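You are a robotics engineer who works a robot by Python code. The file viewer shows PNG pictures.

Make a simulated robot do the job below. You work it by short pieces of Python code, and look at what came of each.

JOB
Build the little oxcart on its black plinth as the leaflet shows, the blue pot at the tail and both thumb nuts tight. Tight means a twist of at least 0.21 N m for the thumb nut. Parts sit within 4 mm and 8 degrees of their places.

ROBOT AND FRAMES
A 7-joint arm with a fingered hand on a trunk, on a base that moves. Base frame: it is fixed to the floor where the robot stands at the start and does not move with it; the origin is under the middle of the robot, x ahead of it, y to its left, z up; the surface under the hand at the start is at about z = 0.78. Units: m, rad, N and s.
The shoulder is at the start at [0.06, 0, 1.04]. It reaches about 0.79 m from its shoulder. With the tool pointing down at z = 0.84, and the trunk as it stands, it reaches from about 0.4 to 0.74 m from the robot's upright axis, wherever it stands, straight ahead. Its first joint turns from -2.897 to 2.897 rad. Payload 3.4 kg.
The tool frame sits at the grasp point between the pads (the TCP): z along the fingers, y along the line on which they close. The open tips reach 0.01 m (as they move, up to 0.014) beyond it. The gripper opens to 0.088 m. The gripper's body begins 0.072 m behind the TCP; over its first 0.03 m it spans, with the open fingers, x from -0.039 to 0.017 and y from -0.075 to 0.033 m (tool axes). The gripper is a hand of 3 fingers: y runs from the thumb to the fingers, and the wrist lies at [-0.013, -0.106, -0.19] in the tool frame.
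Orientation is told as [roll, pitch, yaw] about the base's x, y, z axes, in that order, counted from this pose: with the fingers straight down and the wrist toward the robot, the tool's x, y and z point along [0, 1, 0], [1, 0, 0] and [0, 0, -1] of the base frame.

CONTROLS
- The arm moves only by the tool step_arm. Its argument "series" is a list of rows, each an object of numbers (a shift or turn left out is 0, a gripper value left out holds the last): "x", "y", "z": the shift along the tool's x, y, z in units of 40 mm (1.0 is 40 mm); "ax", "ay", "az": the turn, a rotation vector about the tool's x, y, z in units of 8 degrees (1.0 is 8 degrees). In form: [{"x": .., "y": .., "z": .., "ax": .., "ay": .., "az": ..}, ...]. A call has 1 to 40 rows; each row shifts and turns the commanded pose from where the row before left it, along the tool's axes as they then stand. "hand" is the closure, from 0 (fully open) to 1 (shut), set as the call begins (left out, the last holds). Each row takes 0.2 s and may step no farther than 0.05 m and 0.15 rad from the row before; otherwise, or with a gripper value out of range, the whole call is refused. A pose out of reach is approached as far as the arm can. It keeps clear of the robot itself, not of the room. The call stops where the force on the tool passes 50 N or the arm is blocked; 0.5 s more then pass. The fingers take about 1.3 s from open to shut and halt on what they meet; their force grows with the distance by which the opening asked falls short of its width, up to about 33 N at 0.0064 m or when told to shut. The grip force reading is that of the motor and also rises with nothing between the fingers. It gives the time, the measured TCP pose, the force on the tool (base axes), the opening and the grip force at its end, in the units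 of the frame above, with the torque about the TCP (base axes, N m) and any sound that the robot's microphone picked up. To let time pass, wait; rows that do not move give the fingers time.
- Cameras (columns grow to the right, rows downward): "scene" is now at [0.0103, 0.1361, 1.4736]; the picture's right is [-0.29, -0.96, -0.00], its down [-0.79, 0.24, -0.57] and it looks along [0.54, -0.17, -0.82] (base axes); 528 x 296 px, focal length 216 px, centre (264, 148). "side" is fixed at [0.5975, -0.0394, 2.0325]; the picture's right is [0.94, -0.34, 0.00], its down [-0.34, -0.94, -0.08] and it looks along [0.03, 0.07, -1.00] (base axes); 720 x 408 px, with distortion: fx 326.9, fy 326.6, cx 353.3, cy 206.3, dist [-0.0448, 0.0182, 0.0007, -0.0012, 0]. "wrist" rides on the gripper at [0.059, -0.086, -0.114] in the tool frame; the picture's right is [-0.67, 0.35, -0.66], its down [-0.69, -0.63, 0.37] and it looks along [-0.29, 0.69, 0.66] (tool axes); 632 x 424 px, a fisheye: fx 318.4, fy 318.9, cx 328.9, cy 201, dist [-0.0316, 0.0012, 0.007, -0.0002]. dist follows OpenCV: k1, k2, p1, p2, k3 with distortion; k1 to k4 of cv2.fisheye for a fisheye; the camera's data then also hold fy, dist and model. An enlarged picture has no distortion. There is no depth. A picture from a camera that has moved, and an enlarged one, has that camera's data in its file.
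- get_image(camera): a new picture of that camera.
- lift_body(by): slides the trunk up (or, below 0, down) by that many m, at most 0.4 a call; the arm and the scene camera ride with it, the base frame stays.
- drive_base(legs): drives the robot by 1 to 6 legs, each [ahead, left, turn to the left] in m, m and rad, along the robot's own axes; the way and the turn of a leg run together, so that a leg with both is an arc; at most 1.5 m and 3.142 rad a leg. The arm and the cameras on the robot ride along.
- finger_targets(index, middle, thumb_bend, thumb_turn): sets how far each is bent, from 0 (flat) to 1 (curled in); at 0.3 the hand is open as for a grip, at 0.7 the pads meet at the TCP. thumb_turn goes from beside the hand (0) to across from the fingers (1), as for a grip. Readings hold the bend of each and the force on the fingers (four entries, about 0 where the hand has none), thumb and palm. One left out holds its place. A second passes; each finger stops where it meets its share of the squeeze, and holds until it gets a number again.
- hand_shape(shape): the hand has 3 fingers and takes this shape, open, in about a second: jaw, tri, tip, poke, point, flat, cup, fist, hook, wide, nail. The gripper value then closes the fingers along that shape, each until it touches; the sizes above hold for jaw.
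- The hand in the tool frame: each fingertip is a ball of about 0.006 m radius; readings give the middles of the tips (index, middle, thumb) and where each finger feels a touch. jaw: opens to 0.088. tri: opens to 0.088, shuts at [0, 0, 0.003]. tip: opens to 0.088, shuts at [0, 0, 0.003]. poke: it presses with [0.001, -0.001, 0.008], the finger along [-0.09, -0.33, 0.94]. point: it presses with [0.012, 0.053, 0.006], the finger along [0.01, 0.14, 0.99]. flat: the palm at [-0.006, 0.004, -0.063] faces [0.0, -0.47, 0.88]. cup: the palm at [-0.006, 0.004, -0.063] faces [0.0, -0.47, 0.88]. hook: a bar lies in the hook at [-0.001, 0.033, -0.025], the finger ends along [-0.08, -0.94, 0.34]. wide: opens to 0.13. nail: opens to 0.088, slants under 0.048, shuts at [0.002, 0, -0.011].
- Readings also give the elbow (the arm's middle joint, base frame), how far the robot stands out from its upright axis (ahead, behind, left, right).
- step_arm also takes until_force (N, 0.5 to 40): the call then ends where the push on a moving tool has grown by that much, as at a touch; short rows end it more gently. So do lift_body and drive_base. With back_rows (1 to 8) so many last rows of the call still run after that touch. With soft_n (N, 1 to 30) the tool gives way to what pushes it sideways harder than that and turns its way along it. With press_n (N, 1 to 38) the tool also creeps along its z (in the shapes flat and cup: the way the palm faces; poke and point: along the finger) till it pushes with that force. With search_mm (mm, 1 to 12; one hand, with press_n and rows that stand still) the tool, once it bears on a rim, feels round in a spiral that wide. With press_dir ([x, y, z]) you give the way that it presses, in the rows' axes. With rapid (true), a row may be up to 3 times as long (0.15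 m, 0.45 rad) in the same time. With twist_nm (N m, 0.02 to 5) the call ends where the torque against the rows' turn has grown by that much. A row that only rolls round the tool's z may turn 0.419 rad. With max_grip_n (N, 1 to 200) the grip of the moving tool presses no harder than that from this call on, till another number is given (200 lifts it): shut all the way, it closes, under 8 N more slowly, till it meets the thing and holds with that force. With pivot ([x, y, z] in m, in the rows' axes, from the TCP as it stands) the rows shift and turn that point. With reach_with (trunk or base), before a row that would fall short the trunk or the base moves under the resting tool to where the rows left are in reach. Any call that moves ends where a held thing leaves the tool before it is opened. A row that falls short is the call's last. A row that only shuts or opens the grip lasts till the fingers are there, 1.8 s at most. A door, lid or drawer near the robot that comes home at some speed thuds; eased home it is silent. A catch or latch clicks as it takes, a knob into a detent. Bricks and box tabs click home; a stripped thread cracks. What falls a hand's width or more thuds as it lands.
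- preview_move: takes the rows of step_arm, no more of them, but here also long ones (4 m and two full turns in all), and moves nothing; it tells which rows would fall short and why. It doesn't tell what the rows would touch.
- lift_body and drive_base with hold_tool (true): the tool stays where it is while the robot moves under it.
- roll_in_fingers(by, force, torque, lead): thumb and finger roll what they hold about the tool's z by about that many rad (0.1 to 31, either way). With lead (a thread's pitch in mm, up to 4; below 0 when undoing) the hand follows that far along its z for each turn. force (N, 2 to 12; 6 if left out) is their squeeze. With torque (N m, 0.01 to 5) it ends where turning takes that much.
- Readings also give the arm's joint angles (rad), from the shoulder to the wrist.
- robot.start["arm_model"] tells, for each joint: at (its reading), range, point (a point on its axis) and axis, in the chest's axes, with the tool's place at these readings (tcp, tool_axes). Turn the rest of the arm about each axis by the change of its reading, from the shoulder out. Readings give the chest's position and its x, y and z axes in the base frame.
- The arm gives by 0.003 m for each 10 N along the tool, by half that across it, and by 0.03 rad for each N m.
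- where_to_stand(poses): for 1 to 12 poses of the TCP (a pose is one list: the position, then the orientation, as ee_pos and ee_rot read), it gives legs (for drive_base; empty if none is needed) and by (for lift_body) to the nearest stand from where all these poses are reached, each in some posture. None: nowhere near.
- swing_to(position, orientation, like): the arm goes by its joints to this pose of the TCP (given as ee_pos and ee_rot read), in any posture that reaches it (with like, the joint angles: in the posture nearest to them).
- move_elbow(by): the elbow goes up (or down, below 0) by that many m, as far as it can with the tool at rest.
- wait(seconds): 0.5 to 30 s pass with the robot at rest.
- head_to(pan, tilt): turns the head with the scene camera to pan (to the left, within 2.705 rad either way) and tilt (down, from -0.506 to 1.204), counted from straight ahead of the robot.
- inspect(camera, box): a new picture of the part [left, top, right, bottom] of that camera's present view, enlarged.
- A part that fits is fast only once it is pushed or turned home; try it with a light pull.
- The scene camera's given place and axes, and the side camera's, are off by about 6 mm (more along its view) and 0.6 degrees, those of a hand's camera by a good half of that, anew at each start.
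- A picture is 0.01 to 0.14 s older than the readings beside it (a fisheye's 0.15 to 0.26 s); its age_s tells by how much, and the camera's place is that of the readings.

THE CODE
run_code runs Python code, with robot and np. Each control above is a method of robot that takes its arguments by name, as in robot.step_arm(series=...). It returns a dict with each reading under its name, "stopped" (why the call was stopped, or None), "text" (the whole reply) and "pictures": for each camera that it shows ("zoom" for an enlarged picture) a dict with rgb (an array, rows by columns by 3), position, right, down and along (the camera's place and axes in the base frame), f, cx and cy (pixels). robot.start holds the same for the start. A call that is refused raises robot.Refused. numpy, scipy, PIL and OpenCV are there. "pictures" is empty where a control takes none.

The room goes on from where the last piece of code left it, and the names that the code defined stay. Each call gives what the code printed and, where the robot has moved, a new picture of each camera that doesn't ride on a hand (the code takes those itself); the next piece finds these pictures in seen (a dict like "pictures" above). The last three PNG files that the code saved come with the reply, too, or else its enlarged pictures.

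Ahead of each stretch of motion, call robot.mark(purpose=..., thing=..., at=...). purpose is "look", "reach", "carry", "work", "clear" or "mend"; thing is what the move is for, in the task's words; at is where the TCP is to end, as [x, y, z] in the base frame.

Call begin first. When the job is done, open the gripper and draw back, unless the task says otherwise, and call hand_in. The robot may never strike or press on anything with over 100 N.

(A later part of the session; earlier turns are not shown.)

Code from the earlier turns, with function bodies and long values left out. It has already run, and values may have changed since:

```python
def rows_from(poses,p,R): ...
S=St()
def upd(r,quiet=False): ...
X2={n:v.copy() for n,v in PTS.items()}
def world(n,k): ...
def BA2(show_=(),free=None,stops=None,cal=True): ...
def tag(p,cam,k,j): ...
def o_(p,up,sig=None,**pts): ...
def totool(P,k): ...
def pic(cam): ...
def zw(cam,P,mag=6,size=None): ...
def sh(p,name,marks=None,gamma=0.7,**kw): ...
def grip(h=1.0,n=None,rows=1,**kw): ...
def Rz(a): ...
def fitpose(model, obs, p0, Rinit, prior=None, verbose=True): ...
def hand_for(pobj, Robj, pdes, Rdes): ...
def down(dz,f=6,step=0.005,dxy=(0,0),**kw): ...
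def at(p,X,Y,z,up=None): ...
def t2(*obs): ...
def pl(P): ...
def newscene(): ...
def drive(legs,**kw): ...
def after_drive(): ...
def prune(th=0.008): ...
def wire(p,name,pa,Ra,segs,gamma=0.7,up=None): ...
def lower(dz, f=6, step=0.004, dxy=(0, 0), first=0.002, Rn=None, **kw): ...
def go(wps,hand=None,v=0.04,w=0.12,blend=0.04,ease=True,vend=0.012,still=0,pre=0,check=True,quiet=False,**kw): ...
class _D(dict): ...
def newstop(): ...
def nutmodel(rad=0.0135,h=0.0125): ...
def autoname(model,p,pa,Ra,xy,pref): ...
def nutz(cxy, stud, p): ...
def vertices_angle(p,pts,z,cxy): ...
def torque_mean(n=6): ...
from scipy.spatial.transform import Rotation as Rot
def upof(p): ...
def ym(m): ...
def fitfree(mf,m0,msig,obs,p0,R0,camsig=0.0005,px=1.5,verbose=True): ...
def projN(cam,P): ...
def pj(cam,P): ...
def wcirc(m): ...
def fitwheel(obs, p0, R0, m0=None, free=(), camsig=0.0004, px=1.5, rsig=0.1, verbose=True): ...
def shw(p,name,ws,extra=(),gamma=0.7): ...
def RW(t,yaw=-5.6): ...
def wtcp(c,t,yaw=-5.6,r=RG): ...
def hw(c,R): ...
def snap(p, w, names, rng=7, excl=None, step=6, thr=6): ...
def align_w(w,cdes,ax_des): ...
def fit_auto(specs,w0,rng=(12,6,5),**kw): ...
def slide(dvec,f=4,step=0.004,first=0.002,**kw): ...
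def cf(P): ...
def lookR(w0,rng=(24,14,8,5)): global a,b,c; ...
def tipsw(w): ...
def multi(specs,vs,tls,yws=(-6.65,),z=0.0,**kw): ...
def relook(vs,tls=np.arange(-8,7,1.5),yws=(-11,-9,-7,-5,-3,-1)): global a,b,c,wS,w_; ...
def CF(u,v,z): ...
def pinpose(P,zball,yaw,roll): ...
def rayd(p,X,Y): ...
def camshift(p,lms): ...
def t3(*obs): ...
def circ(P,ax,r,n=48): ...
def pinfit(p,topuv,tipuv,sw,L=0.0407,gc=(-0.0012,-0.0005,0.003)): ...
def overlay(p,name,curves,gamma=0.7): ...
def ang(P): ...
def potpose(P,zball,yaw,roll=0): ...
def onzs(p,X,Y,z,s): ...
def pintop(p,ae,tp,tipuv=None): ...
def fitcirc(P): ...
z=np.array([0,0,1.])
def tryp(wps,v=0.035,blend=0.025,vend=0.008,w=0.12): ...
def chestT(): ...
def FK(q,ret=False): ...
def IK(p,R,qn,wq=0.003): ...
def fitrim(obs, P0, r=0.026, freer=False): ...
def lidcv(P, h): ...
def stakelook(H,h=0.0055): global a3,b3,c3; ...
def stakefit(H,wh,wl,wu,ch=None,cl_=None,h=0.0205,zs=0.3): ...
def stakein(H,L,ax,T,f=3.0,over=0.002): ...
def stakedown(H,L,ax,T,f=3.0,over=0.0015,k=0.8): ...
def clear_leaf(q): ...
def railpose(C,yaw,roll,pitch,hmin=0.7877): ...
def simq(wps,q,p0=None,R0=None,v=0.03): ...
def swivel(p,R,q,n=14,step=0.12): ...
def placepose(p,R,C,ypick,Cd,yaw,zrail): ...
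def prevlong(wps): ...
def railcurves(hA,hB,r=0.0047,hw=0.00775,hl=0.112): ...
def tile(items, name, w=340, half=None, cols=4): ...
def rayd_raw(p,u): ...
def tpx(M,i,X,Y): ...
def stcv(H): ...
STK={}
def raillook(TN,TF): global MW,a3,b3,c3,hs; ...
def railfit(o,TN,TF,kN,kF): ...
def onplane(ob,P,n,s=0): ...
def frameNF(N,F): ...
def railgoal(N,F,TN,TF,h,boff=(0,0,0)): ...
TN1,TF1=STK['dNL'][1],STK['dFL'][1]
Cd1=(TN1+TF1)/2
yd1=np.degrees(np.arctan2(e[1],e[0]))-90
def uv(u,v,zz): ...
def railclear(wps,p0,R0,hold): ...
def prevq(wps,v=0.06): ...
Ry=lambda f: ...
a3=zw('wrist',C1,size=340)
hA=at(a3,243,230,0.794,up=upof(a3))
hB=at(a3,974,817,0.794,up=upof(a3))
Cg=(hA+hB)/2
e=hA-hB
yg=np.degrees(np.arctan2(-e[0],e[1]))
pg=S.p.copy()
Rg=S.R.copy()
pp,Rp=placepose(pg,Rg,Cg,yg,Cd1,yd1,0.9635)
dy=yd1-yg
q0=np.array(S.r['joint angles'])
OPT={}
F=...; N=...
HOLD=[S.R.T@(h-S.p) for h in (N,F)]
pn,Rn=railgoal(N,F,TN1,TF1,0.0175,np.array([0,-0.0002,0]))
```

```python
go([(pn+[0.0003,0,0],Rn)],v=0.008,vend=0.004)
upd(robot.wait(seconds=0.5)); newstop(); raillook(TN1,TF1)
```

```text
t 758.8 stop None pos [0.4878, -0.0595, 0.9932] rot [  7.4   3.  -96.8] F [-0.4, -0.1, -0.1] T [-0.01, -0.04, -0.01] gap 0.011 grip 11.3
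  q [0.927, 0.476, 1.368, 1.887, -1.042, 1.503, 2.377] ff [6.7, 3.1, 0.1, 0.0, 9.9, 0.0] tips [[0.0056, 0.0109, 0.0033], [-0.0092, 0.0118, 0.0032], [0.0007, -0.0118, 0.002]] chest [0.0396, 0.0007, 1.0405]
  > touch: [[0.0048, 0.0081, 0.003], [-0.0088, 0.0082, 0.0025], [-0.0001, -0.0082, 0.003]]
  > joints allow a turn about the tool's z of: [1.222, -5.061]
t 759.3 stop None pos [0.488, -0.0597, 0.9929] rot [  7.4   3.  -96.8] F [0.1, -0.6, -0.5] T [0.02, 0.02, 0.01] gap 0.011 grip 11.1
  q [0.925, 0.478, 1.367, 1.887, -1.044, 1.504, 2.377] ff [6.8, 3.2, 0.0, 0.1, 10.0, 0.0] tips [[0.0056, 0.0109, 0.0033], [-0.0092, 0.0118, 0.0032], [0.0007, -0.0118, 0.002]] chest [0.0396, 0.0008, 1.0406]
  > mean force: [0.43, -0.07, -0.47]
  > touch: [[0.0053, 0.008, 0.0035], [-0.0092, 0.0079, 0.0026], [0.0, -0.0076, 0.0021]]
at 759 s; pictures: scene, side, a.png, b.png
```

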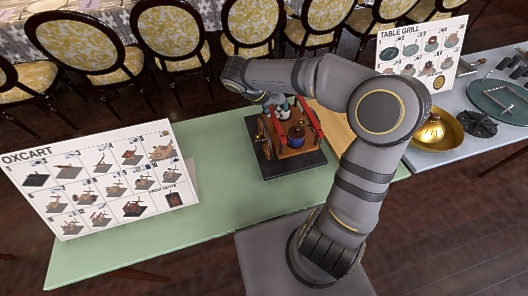

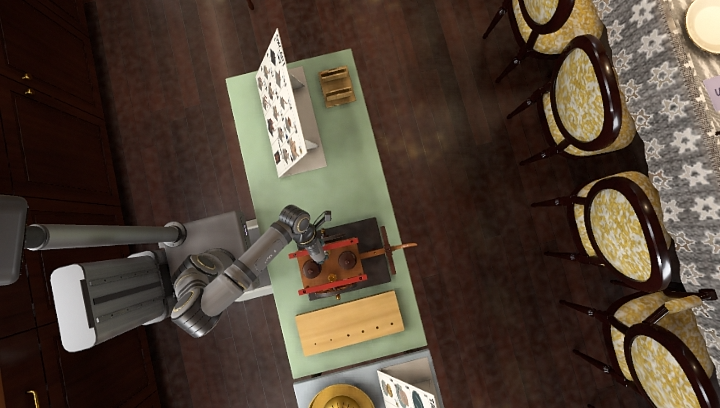

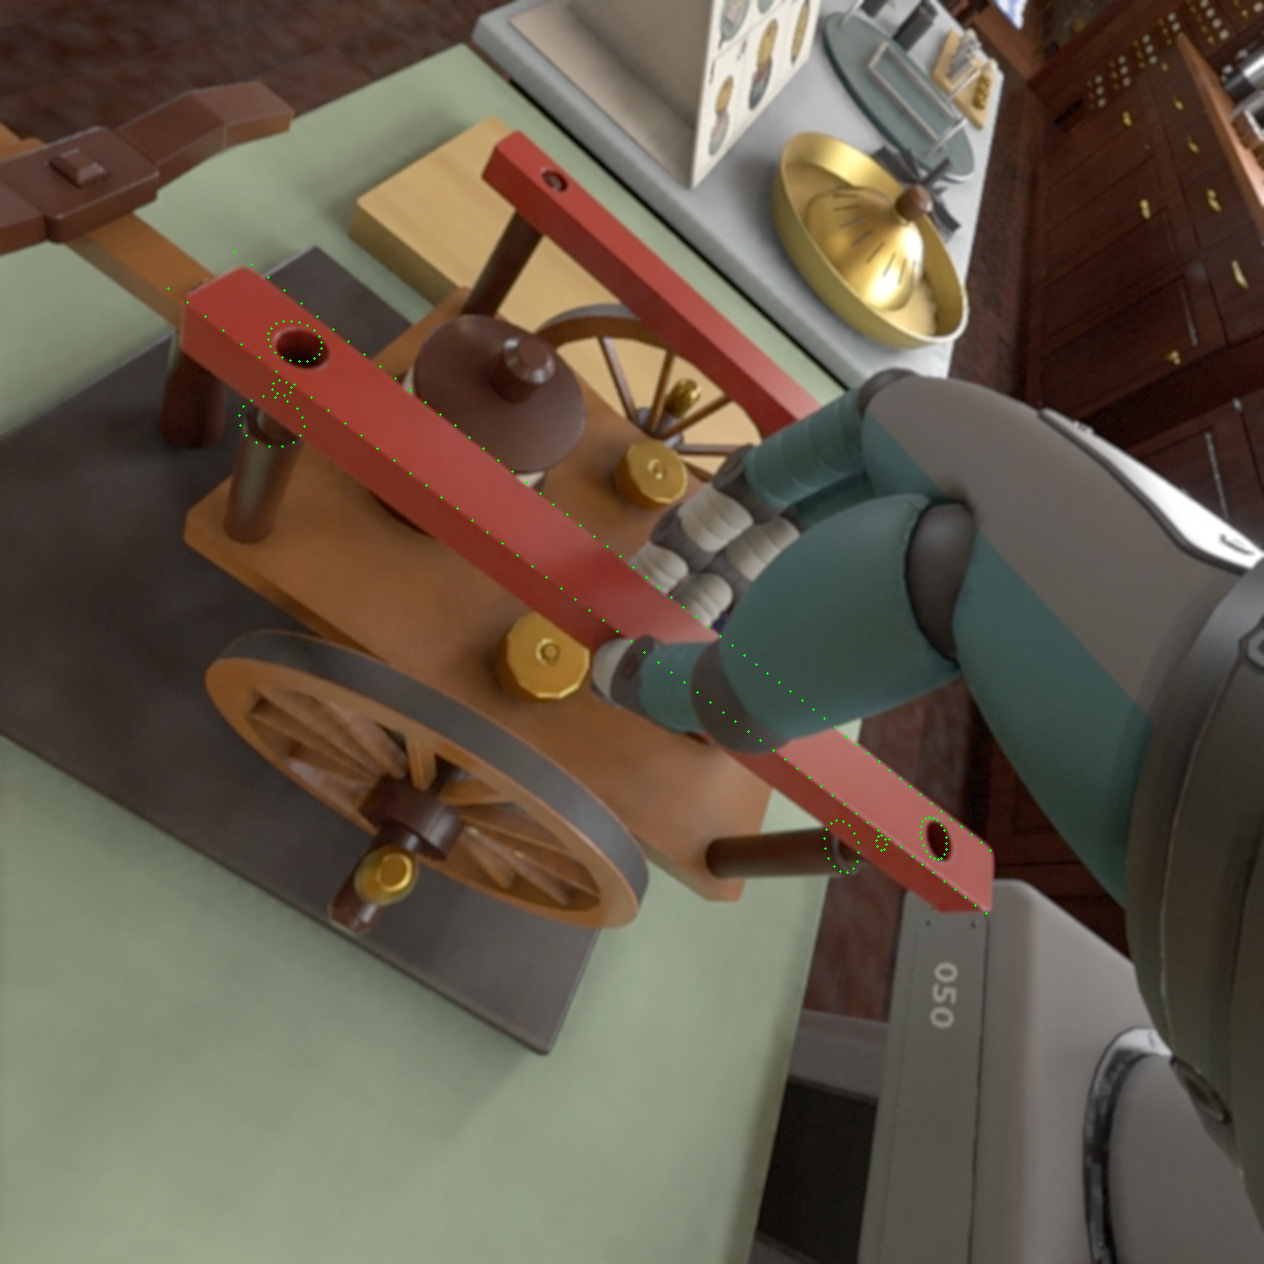

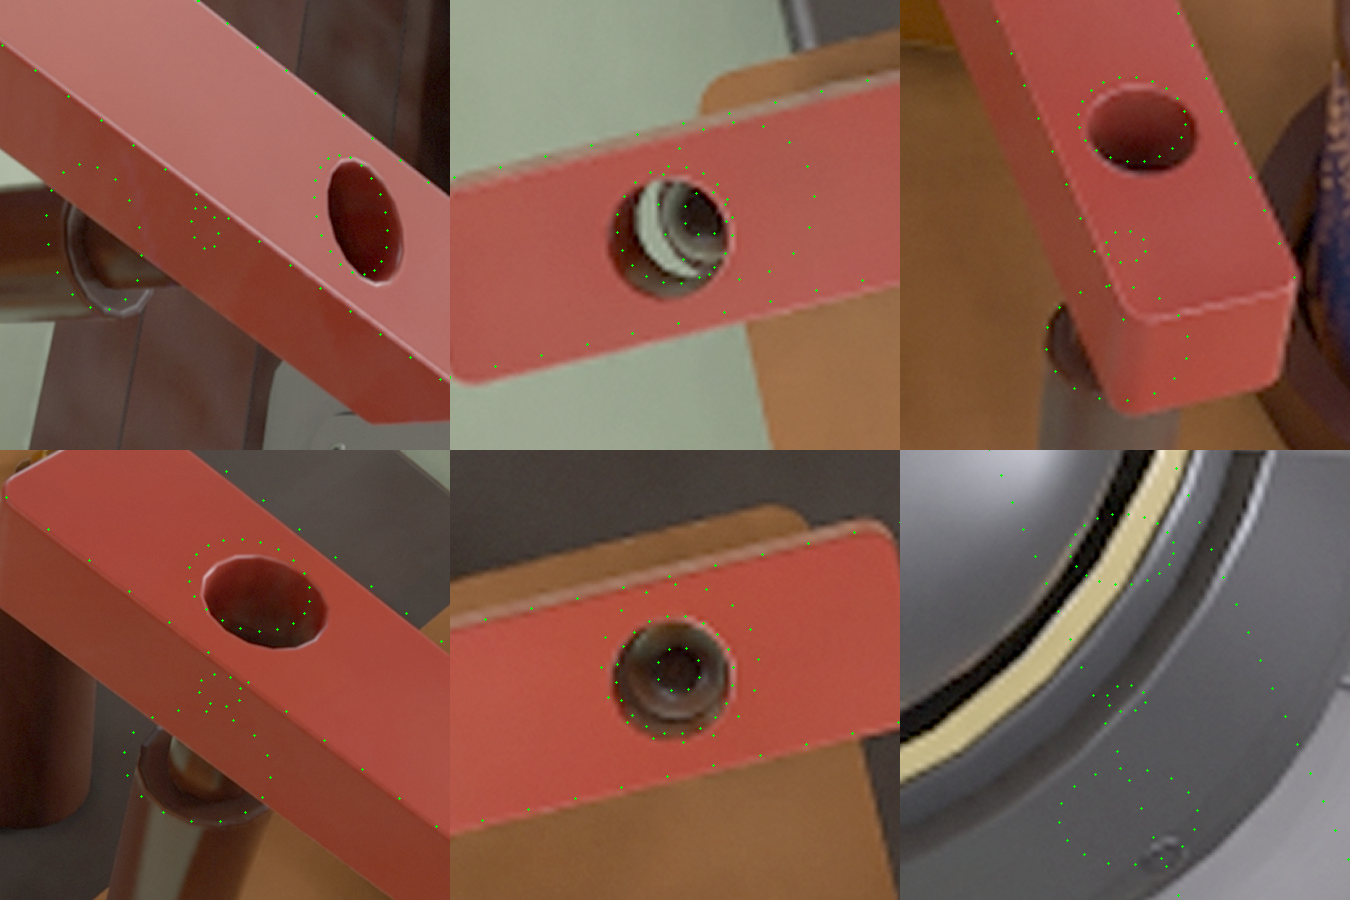

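```python
z0=S.p[2]
lower(0.021,f=3.5,step=0.003,dxy=(0.0002,0.0003),first=0.001)
print('down',round((z0-S.p[2])*1e3,1))
upd(robot.wait(seconds=0.5)); newstop(); raillook(TN1,TF1); print(hs)
```

```text
t 761.2 stop stopped in row 7: the force on the tool changed by as much as was asked; the commanded pose now lies on the row's line, as far along as the tool got pos [0.4884, -0.0583, 0.9824] rot [  7.4   2.9 -96.7] F [-1.4, 0.1, 1.1] T [0.01, -0.02, 0.01] gap 0.0117 grip 10.8
  q [0.902, 0.489, 1.339, 1.902, -1.056, 1.485, 2.4] ff [7.8, 3.1, 0.1, 0.0, 11.0, 0.0] tips [[0.0052, 0.0112, 0.0021], [-0.0092, 0.0118, 0.0032], [0.0007, -0.0118, 0.002]] chest [0.0394, 0.0008, 1.0405]
  > touch: [[0.0046, 0.0068, 0.0034], [-0.0101, 0.0079, 0.0033], [0.0, -0.0074, 0.0013]]
  > joints allow a turn about the tool's z of: [1.92, -5.236]
  > stopped in row 7: the force on the tool changed by as much as was asked; the commanded pose now lies on the row's line, as far along as the tool got
cmd [ 0.4885 -0.0591  0.9821] [ -1.6804   3.8779 -80.8766]
down 9.4
t 761.7 stop None pos [0.4883, -0.0585, 0.9823] rot [  7.6   3.  -96.7] F [0.5, 0.2, 1.3] T [-0.03, -0.04, -0.03] gap 0.0117 grip 11.0
  q [0.908, 0.485, 1.34, 1.906, -1.054, 1.484, 2.398] ff [7.7, 3.2, 0.0, 0.1, 10.9, 0.0] tips [[0.0052, 0.0112, 0.0021], [-0.0092, 0.0118, 0.0032], [0.0007, -0.0118, 0.002]] chest [0.0395, 0.0008, 1.0406]
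  > mean force: [-0.49, 0.0, 1.14]
  > touch: [[0.0052, 0.0072, 0.0035], [-0.0088, 0.0082, 0.003], [-0.0007, -0.0084, 0.0021]]
[array([ 0.3981, -0.0485,  0.9861]), array([ 0.5802, -0.0695,  0.9861])]
at 762 s; pictures: scene, side, a.png, b.png
```

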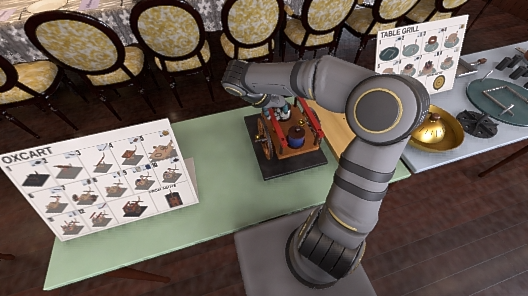

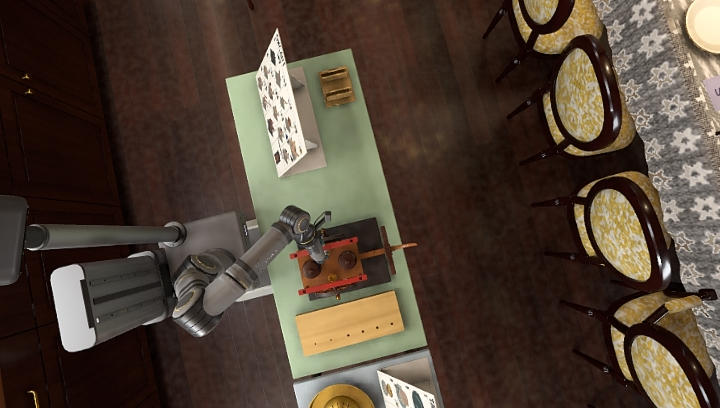

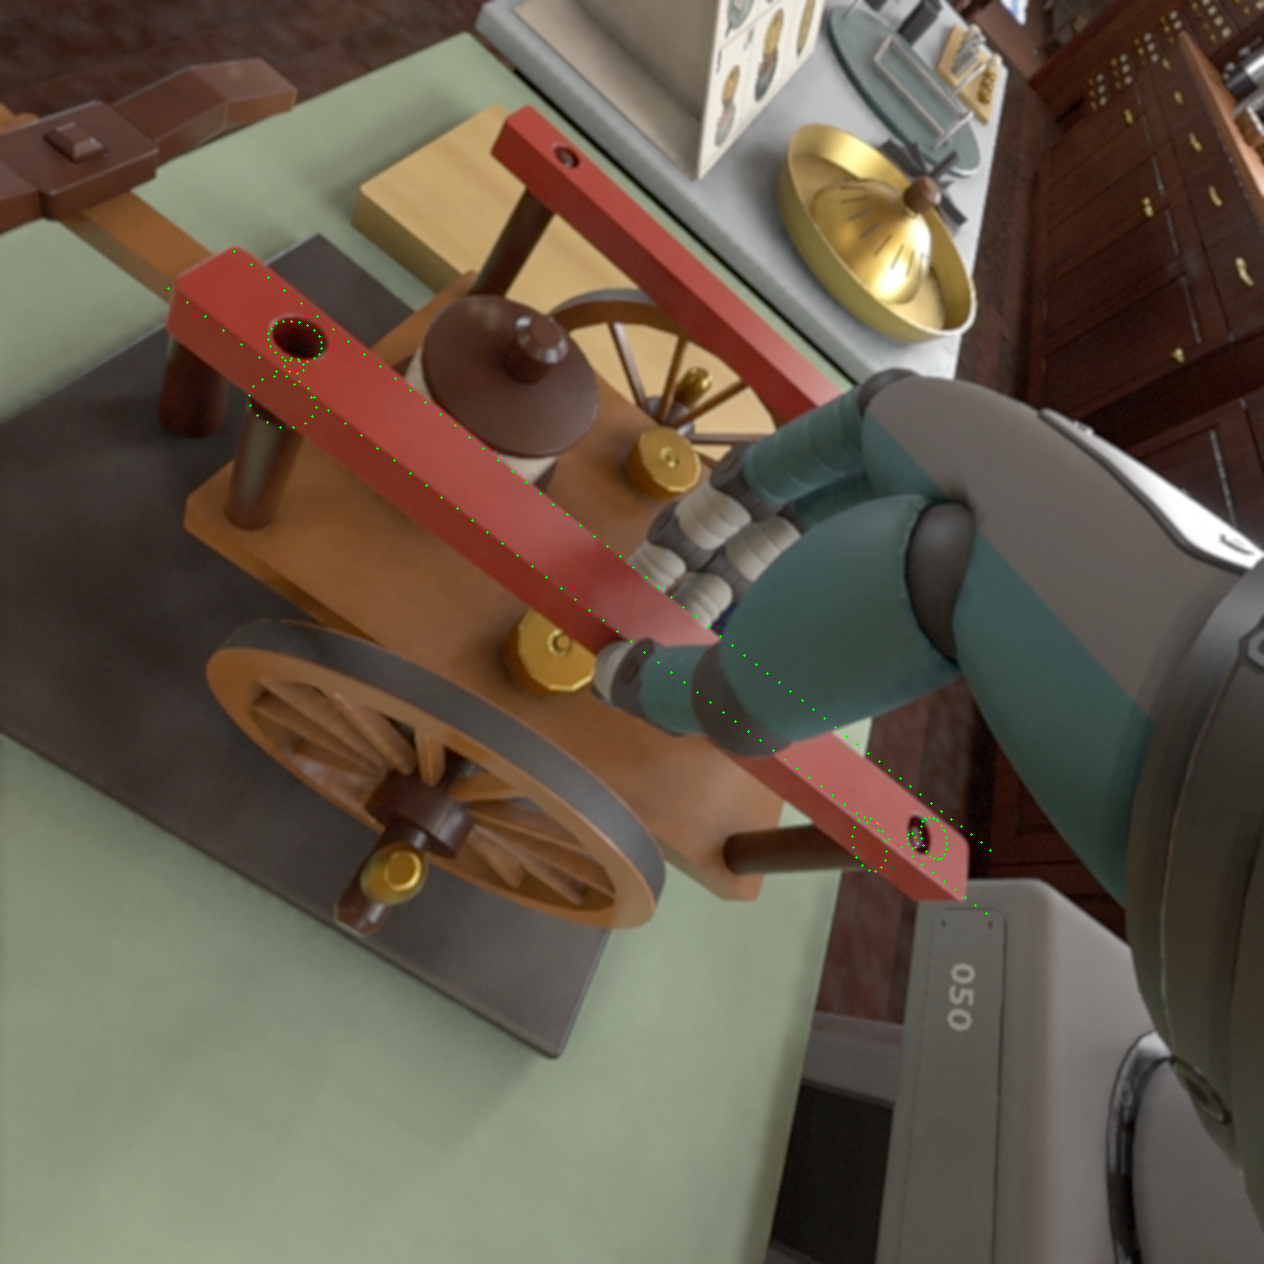

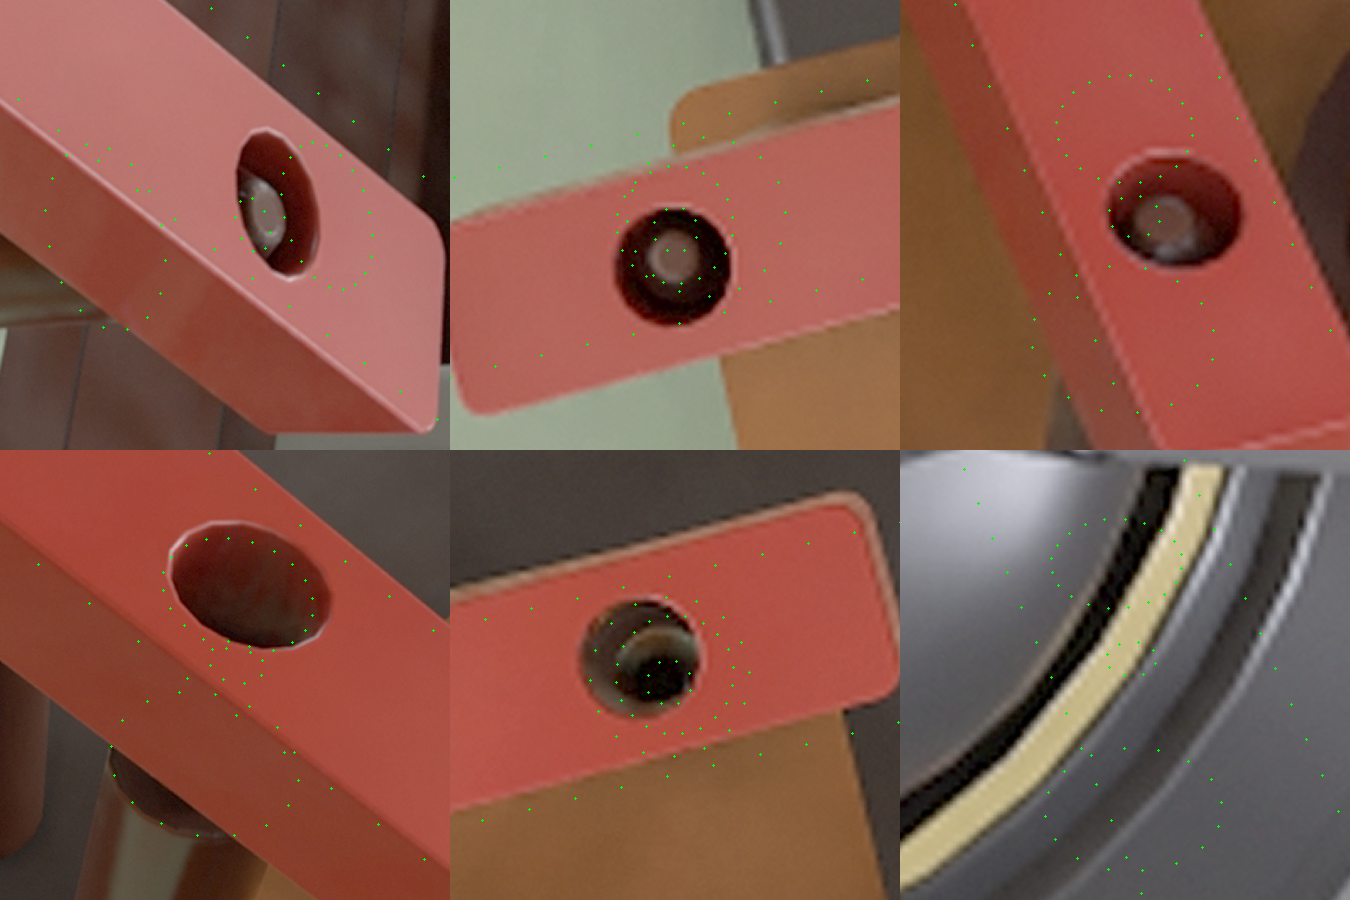

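```python
sF=camshift(MW[3][0],[(STK['dFL'][0],)+tpx(MW,3,183,775)[1:]]); print(sF)
N,eN=t3(tpx(MW,1,672,266),tpx(MW,2,1175,209)); F,eF=t3(tpx(MW,3,250,585)+(np.array([0.0012,-0.0005,0.0005]),),tpx(MW,4,642,657))
tN=onzs(*tpx(MW,1,674,257),TN1[2],0); tF=onzs(*tpx(MW,4,657,678),TF1[2],0)
print('N',np.round((N-TN1)*1e3,1),eN,'F',np.round((F-TF1)*1e3,1),eF,'tips',np.round((tN-TN1)*1e3,1),np.round((tF-TF1)*1e3,1))
print('far hole bottom',np.round((onzs(*tpx(MW,4,672,668),F[2]-0.014,0)-TF1)*1e3,1))
pz=zw('side',TF1+[0,0,0.008],mag=24); pw=zw('wrist',TF1+[0,0,-0.01],size=110)
tile([(pz,TF1+[0,0,0.008],[],0.012),(pw,TF1+[0,0,-0.012],[circ(STK['dFL'][0],z,0.0065,16)],0.035)],'c.png',w=650,cols=2);
```

```text
[-0.0008 -0.0016  0.0007]
N [-1.1 -2.6  0.8] [0.04 0.04] F [-0.5  3.4 15.8] [0.66 0.66] tips [-0.8 -2.   0. ] [-0.8  0.7  0. ]
far hole bottom [0.7 1.1 1.8]
at 762 s; pictures: c.png
```

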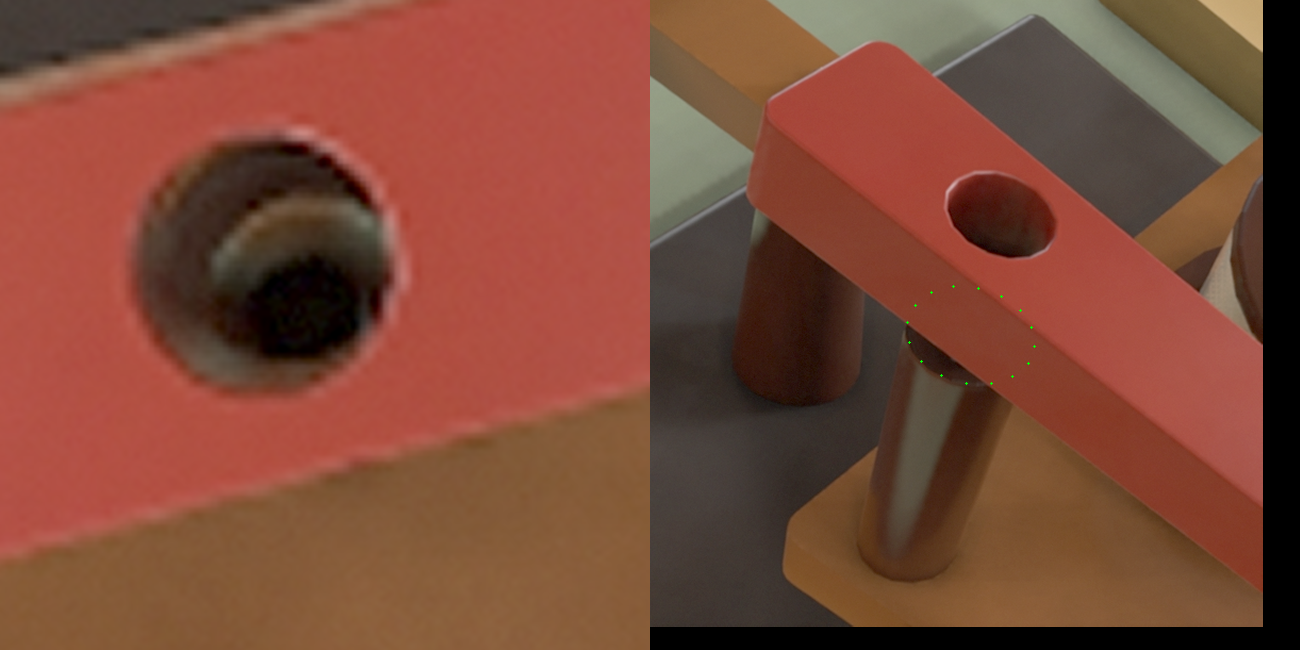

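```python
robot.mark(purpose='carry',thing='rail',at=[float(v) for v in S.p+[0.0006,0,-0.006]])
z0=S.p[2]; Rn=Rz(-1.4)@S.R
pa=S.p+[0.0006,-0.0003,0.0]
ps=[(S.p+(pa-S.p)*0.5,Rz(-0.7)@S.R),(pa,Rn)]+[(pa-[0,0,dz],Rn) for dz in (0.001,0.0025,0.004,0.0055,0.007,0.0085)]
r=upd(robot.step_arm(series=rows_from(ps,S.p,S.R),until_force=3.5)); after_drive()
print('down',round((z0-S.p[2])*1e3,1))
upd(robot.wait(seconds=0.5)); newstop(); raillook(TN1,TF1); print(hs)
```

```text
t 763.3 stop stopped in row 6: the force on the tool changed by as much as was asked; the commanded pose now lies on the row's line, as far along as the tool got pos [0.4902, -0.0585, 0.9829] rot [  7.6   2.9 -98.1] F [1.0, -0.5, 0.9] T [-0.02, -0.02, 0.01] gap 0.0121 grip 11.0
  q [0.878, 0.494, 1.318, 1.887, -1.051, 1.499, 2.417] ff [8.2, 3.1, 0.1, 0.1, 11.2, 0.0] tips [[0.0042, 0.0109, 0.0037], [-0.0083, 0.0121, 0.003], [0.0007, -0.0118, 0.002]] chest [0.0395, 0.0008, 1.0405]
  > touch: [[0.0035, 0.0066, 0.0026], [-0.0094, 0.0076, 0.0032], [0.0001, -0.0092, 0.0014]]
  > joints allow a turn about the tool's z of: [1.92, -5.236]
  > stopped in row 6: the force on the tool changed by as much as was asked; the commanded pose now lies on the row's line, as far along as the tool got
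cmd [ 0.4886 -0.0594  0.9819] [ -1.6679   3.8817 -82.2788]
down 0.3
t 764.0 stop None pos [0.4886, -0.0588, 0.9822] rot [  7.6   2.9 -98.1] F [0.3, -0.3, 1.2] T [-0.04, 0.0, -0.01] gap 0.0121 grip 11.5
  q [0.881, 0.492, 1.319, 1.888, -1.051, 1.497, 2.417] ff [8.1, 3.1, 0.0, 0.0, 11.3, 0.0] tips [[0.0042, 0.0109, 0.0037], [-0.0083, 0.0121, 0.003], [0.0007, -0.0118, 0.002]] chest [0.0395, 0.0008, 1.0406]
  > mean force: [-0.18, -0.32, 0.84]
  > touch: [[0.004, 0.0069, 0.0031], [-0.0085, 0.0069, 0.0021], [0.0, -0.0088, 0.0018]]
[array([ 0.3986, -0.0465,  0.9858]), array([ 0.5801, -0.072 ,  0.9859])]
at 764 s; pictures: scene, side, a.png, b.png
```

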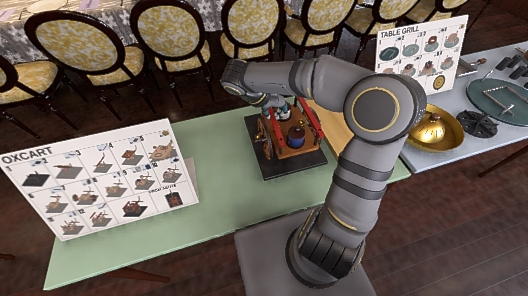

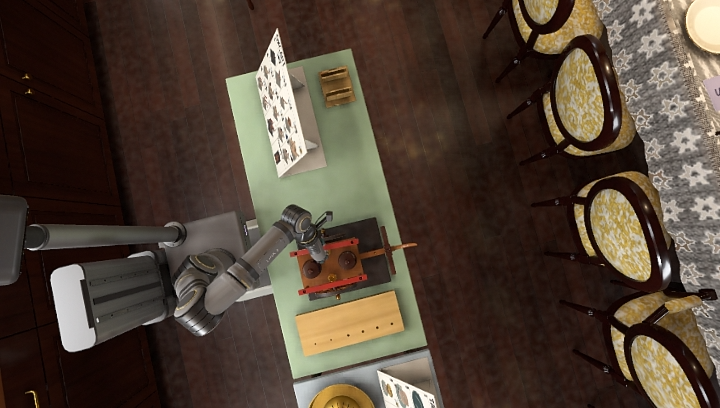

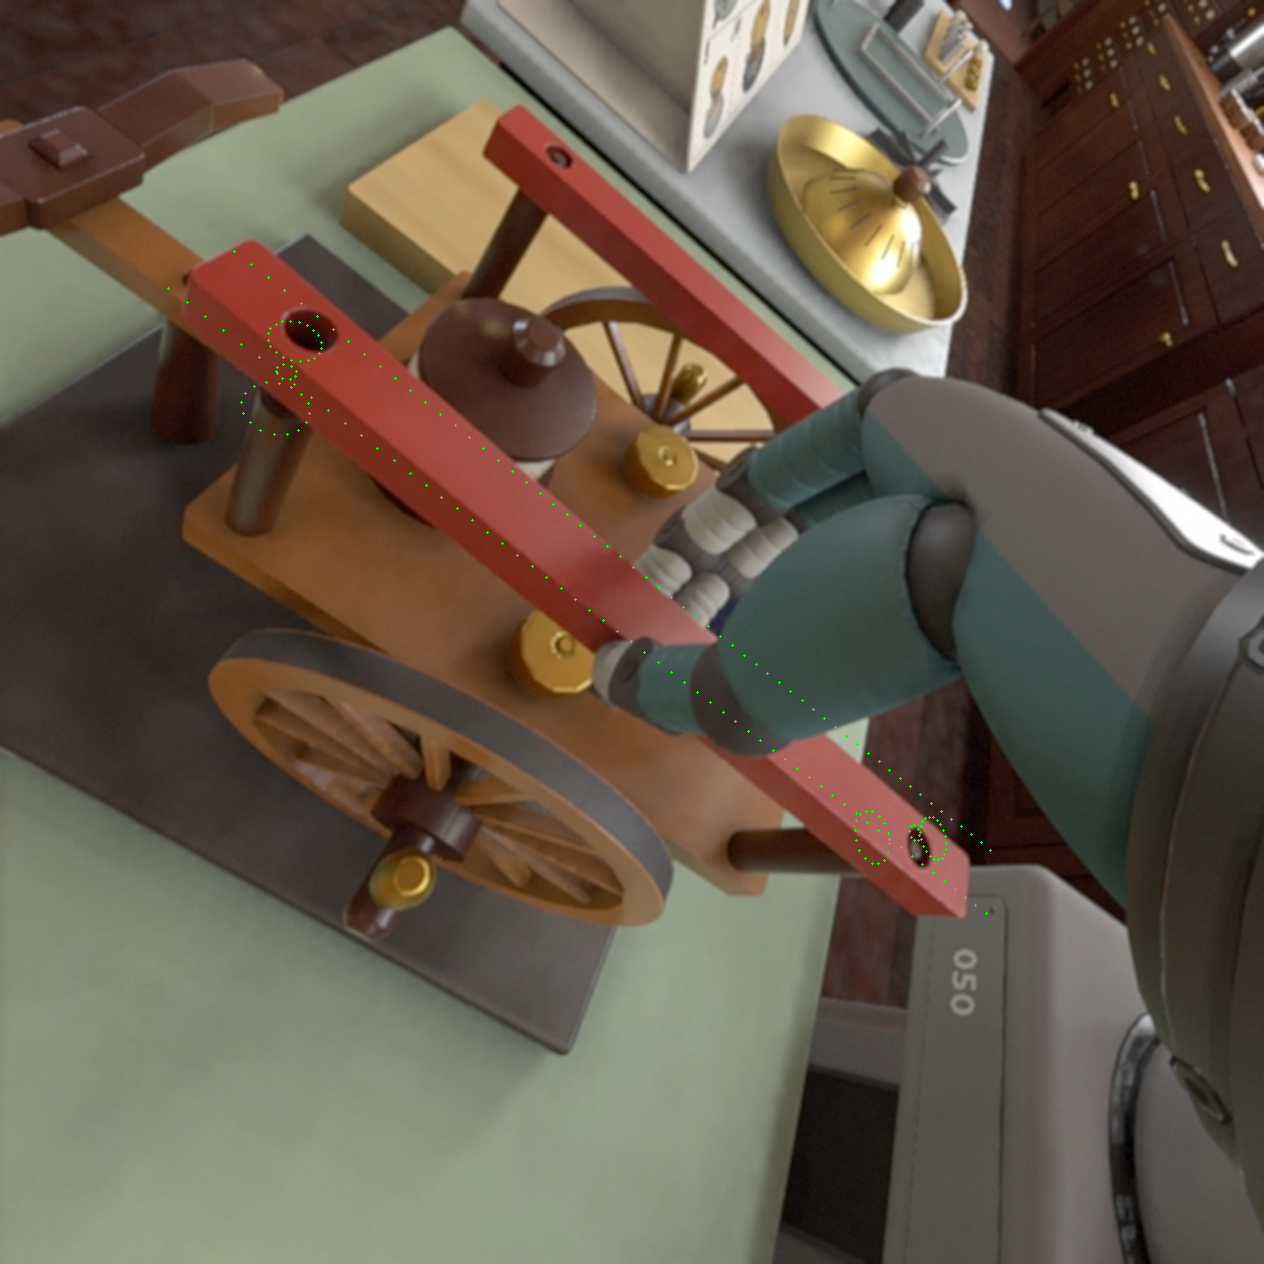

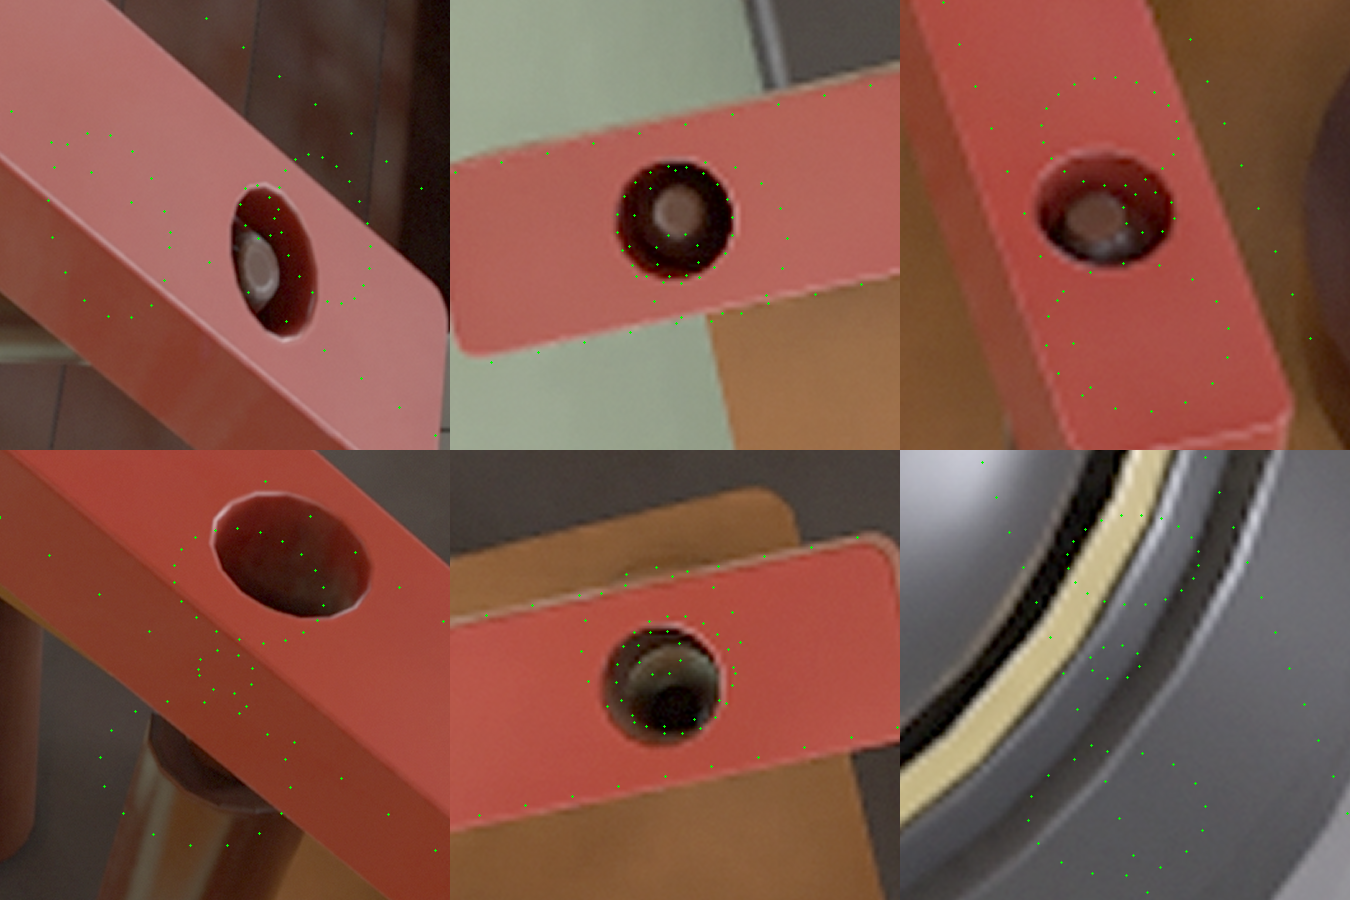

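```python
N,eN=t3(tpx(MW,1,674,220),tpx(MW,2,1105,207)); F=onzs(*tpx(MW,4,662,686),TF1[2]+0.0135,0)
tN=onzs(*tpx(MW,1,678,210),TN1[2],0); tF=onzs(*tpx(MW,4,671,707),TF1[2],0)
print('N',np.round((N-TN1)*1e3,1),eN,'F',np.round((F-TF1)*1e3,1),'tips',np.round((tN-TN1)*1e3,1),np.round((tF-TF1)*1e3,1))
robot.mark(purpose='mend',thing='rail',at=[float(v) for v in S.p+[0,0,0.004]])
go([(S.p+[0,0,0.004],None)],v=0.002,vend=0.002)
upd(robot.wait(seconds=0.5)); newstop(); raillook(TN1,TF1); print(hs)
```

```text
N [0.9 2.9 1.1] [0.1 0.1] F [-0.5 -2.1 13.5] tips [1.2 3.4 0. ] [-0.6 -4.4  0. ]
t 764.8 stop None pos [0.4893, -0.0588, 0.9861] rot [  7.6   2.9 -98.1] F [0.5, 0.7, -0.1] T [0.04, 0.02, -0.01] gap 0.012 grip 10.9
  q [0.887, 0.483, 1.325, 1.883, -1.042, 1.501, 2.407] ff [7.0, 2.9, 0.0, 0.0, 9.8, 0.1] tips [[0.0042, 0.0109, 0.0037], [-0.0077, 0.011, 0.0031], [0.0007, -0.0112, 0.002]] chest [0.0396, 0.0008, 1.0406]
  > touch: [[0.0035, 0.0084, 0.0025], [-0.0073, 0.0067, 0.0033], [0.0006, -0.0075, 0.0021]]
  > joints allow a turn about the tool's z of: [1.92, -5.236]
t 765.3 stop None pos [0.4893, -0.0587, 0.9862] rot [  7.6   2.9 -98.1] F [-0.8, -0.2, -1.6] T [0.0, 0.02, 0.02] gap 0.012 grip 11.3
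  q [0.887, 0.485, 1.325, 1.883, -1.042, 1.501, 2.407] ff [7.0, 3.0, 0.0, 0.0, 9.8, 0.0] tips [[0.0042, 0.0109, 0.0037], [-0.0077, 0.011, 0.0031], [0.0007, -0.0112, 0.002]] chest [0.0396, 0.0008, 1.0406]
  > mean force: [-0.1, 0.26, -0.25]
  > touch: [[0.0047, 0.0081, 0.0031], [-0.008, 0.0075, 0.0034], [0.0013, -0.0079, 0.0019]]
[array([ 0.3986, -0.0465,  0.9898]), array([ 0.5801, -0.072 ,  0.9899])]
at 765 s; pictures: scene, side, a.png, b.png
```

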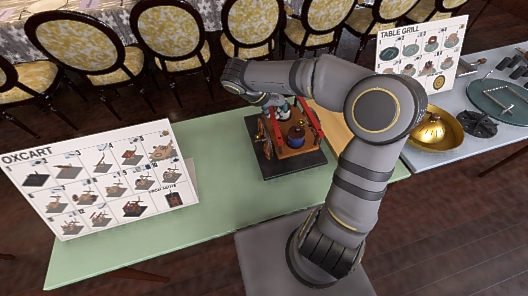

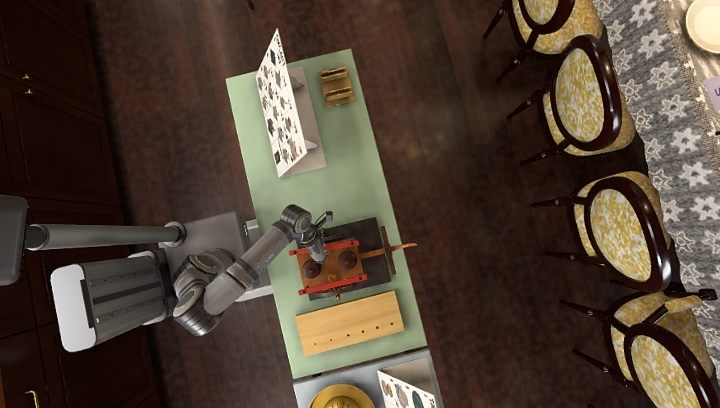

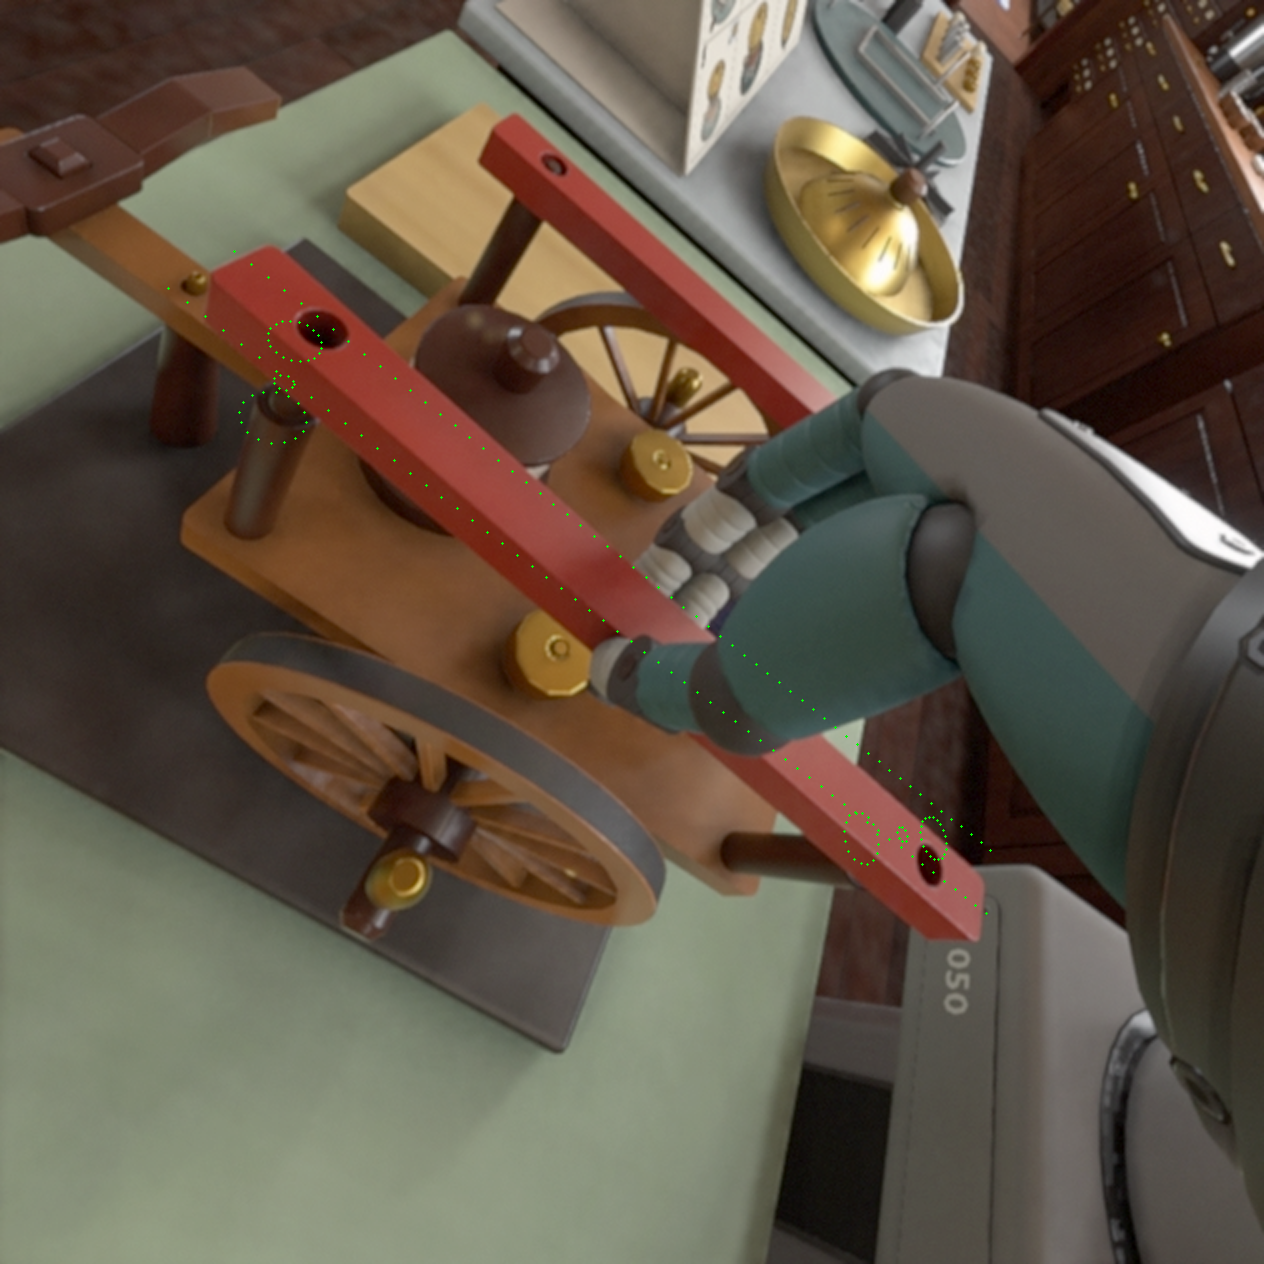

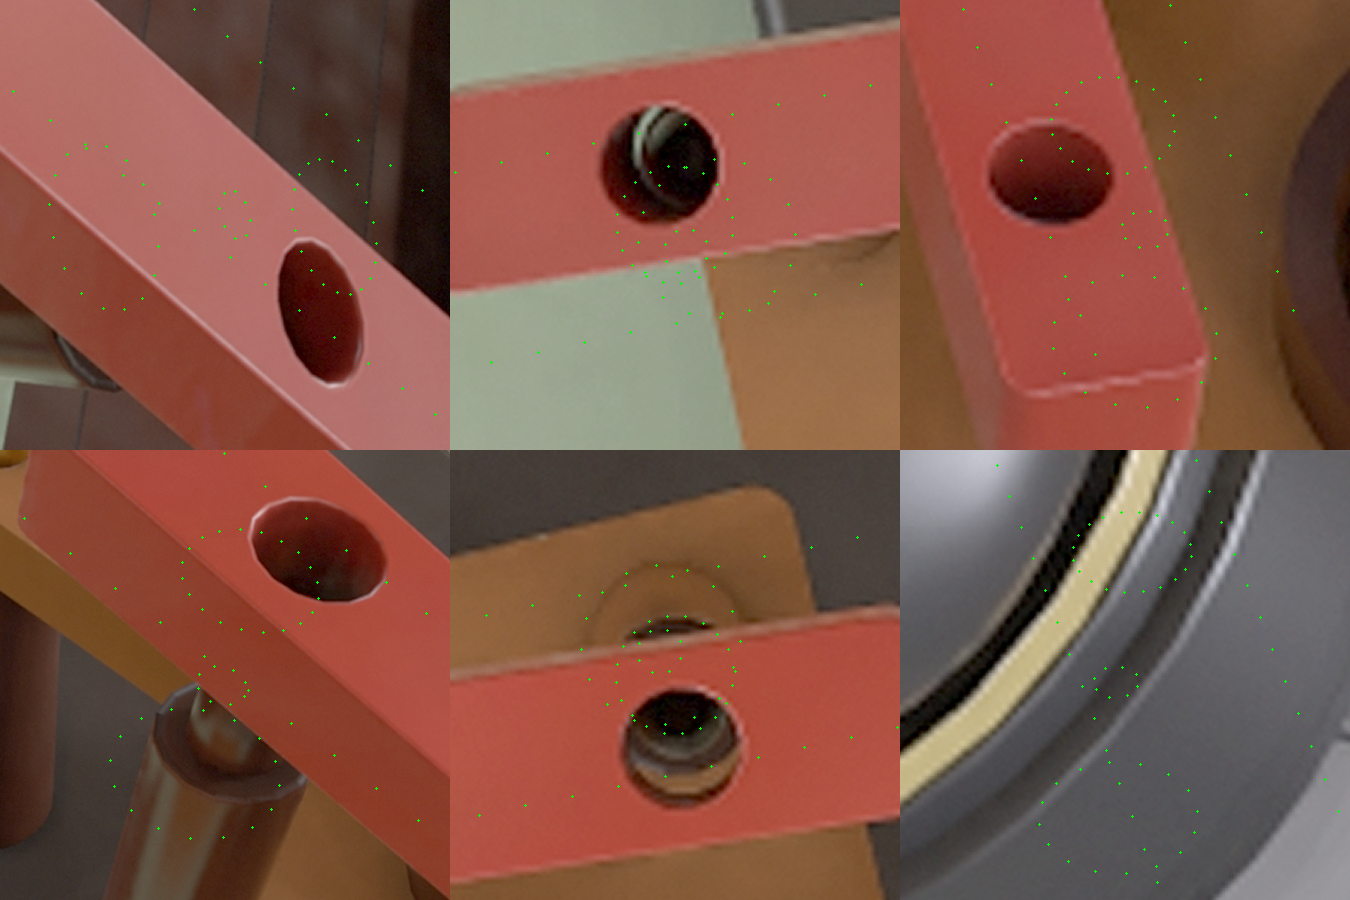

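```python
N,eN=t3(tpx(MW,1,660,162),tpx(MW,2,1050,171)); 
sw=np.array([0.0012,-0.0003,0.0])
N2,eN2=t3(tpx(MW,0,321,312)+(sw,),tpx(MW,1,660,162),tpx(MW,2,1050,171))
F,eF=t3(tpx(MW,3,318,550)+(sw,),tpx(MW,4,682,747))
tF=onzs(*tpx(MW,4,679,706),TF1[2],0); tN=onzs(*tpx(MW,1,697,156),TN1[2],0)
sF_=onzs(*tpx(MW,3,231,745),STK['dFL'][0][2],sw)
print('N',np.round((N-TN1)*1e3,1),eN,np.round((N2-TN1)*1e3,1),eN2,'F',np.round((F-TF1)*1e3,1),eF,np.linalg.norm(F-N))
print('tips',np.round((tN-TN1)*1e3,1),np.round((tF-TF1)*1e3,1),'far shoulder',np.round((sF_-STK['dFL'][0])*1e3,1))
print('vs bed holes: N',np.round((N-X2['dNL'])*1e3,1),'F',np.round((F-X2['dFL'])*1e3,1),'tipF',np.round((tF-X2['dFL'])*1e3,1))
pz=zw('side',TF1+[0,0,0.008],mag=20); pw=zw('wrist',TF1+[0,0,-0.03],size=130); pn_=zw('side',TN1+[0,0,0.0],mag=20); pw2=zw('wrist',TN1+[0,0,-0.03],size=130)
tile([(pz,F,[circ(F,z,0.0047,16)],0.014),(pw,TF1+[0,0,-0.03],[circ(STK['dFL'][0],z,0.0065,16),circ(X2['dFL'],z,0.0065,16)],0.05),(pn_,N,[circ(N,z,0.0047,16)],0.014),(pw2,TN1+[0,0,-0.03],[circ(STK['dNL'][0],z,0.0065,16),circ(X2['dNL'],z,0.0065,16)],0.05)],'c.png',w=600,cols=2);
```

```text
N [2.1 7.6 8.9] [0. 0.] [1.9 7.7 9.4] [0.18 0.24 0.15] F [-0.5 -7.3 13.4] [0.23 0.23] 0.18400459995407387
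tips [3.4 7.  0. ] [-0.  -4.7  0. ] far shoulder [ 0.7 -4.2  0. ]
vs bed holes: N [ 1.5  7.1 83.5] F [-0.6 -5.9 87.5] tipF [-0.2 -3.3 74.1]
at 765 s; pictures: c.png
```

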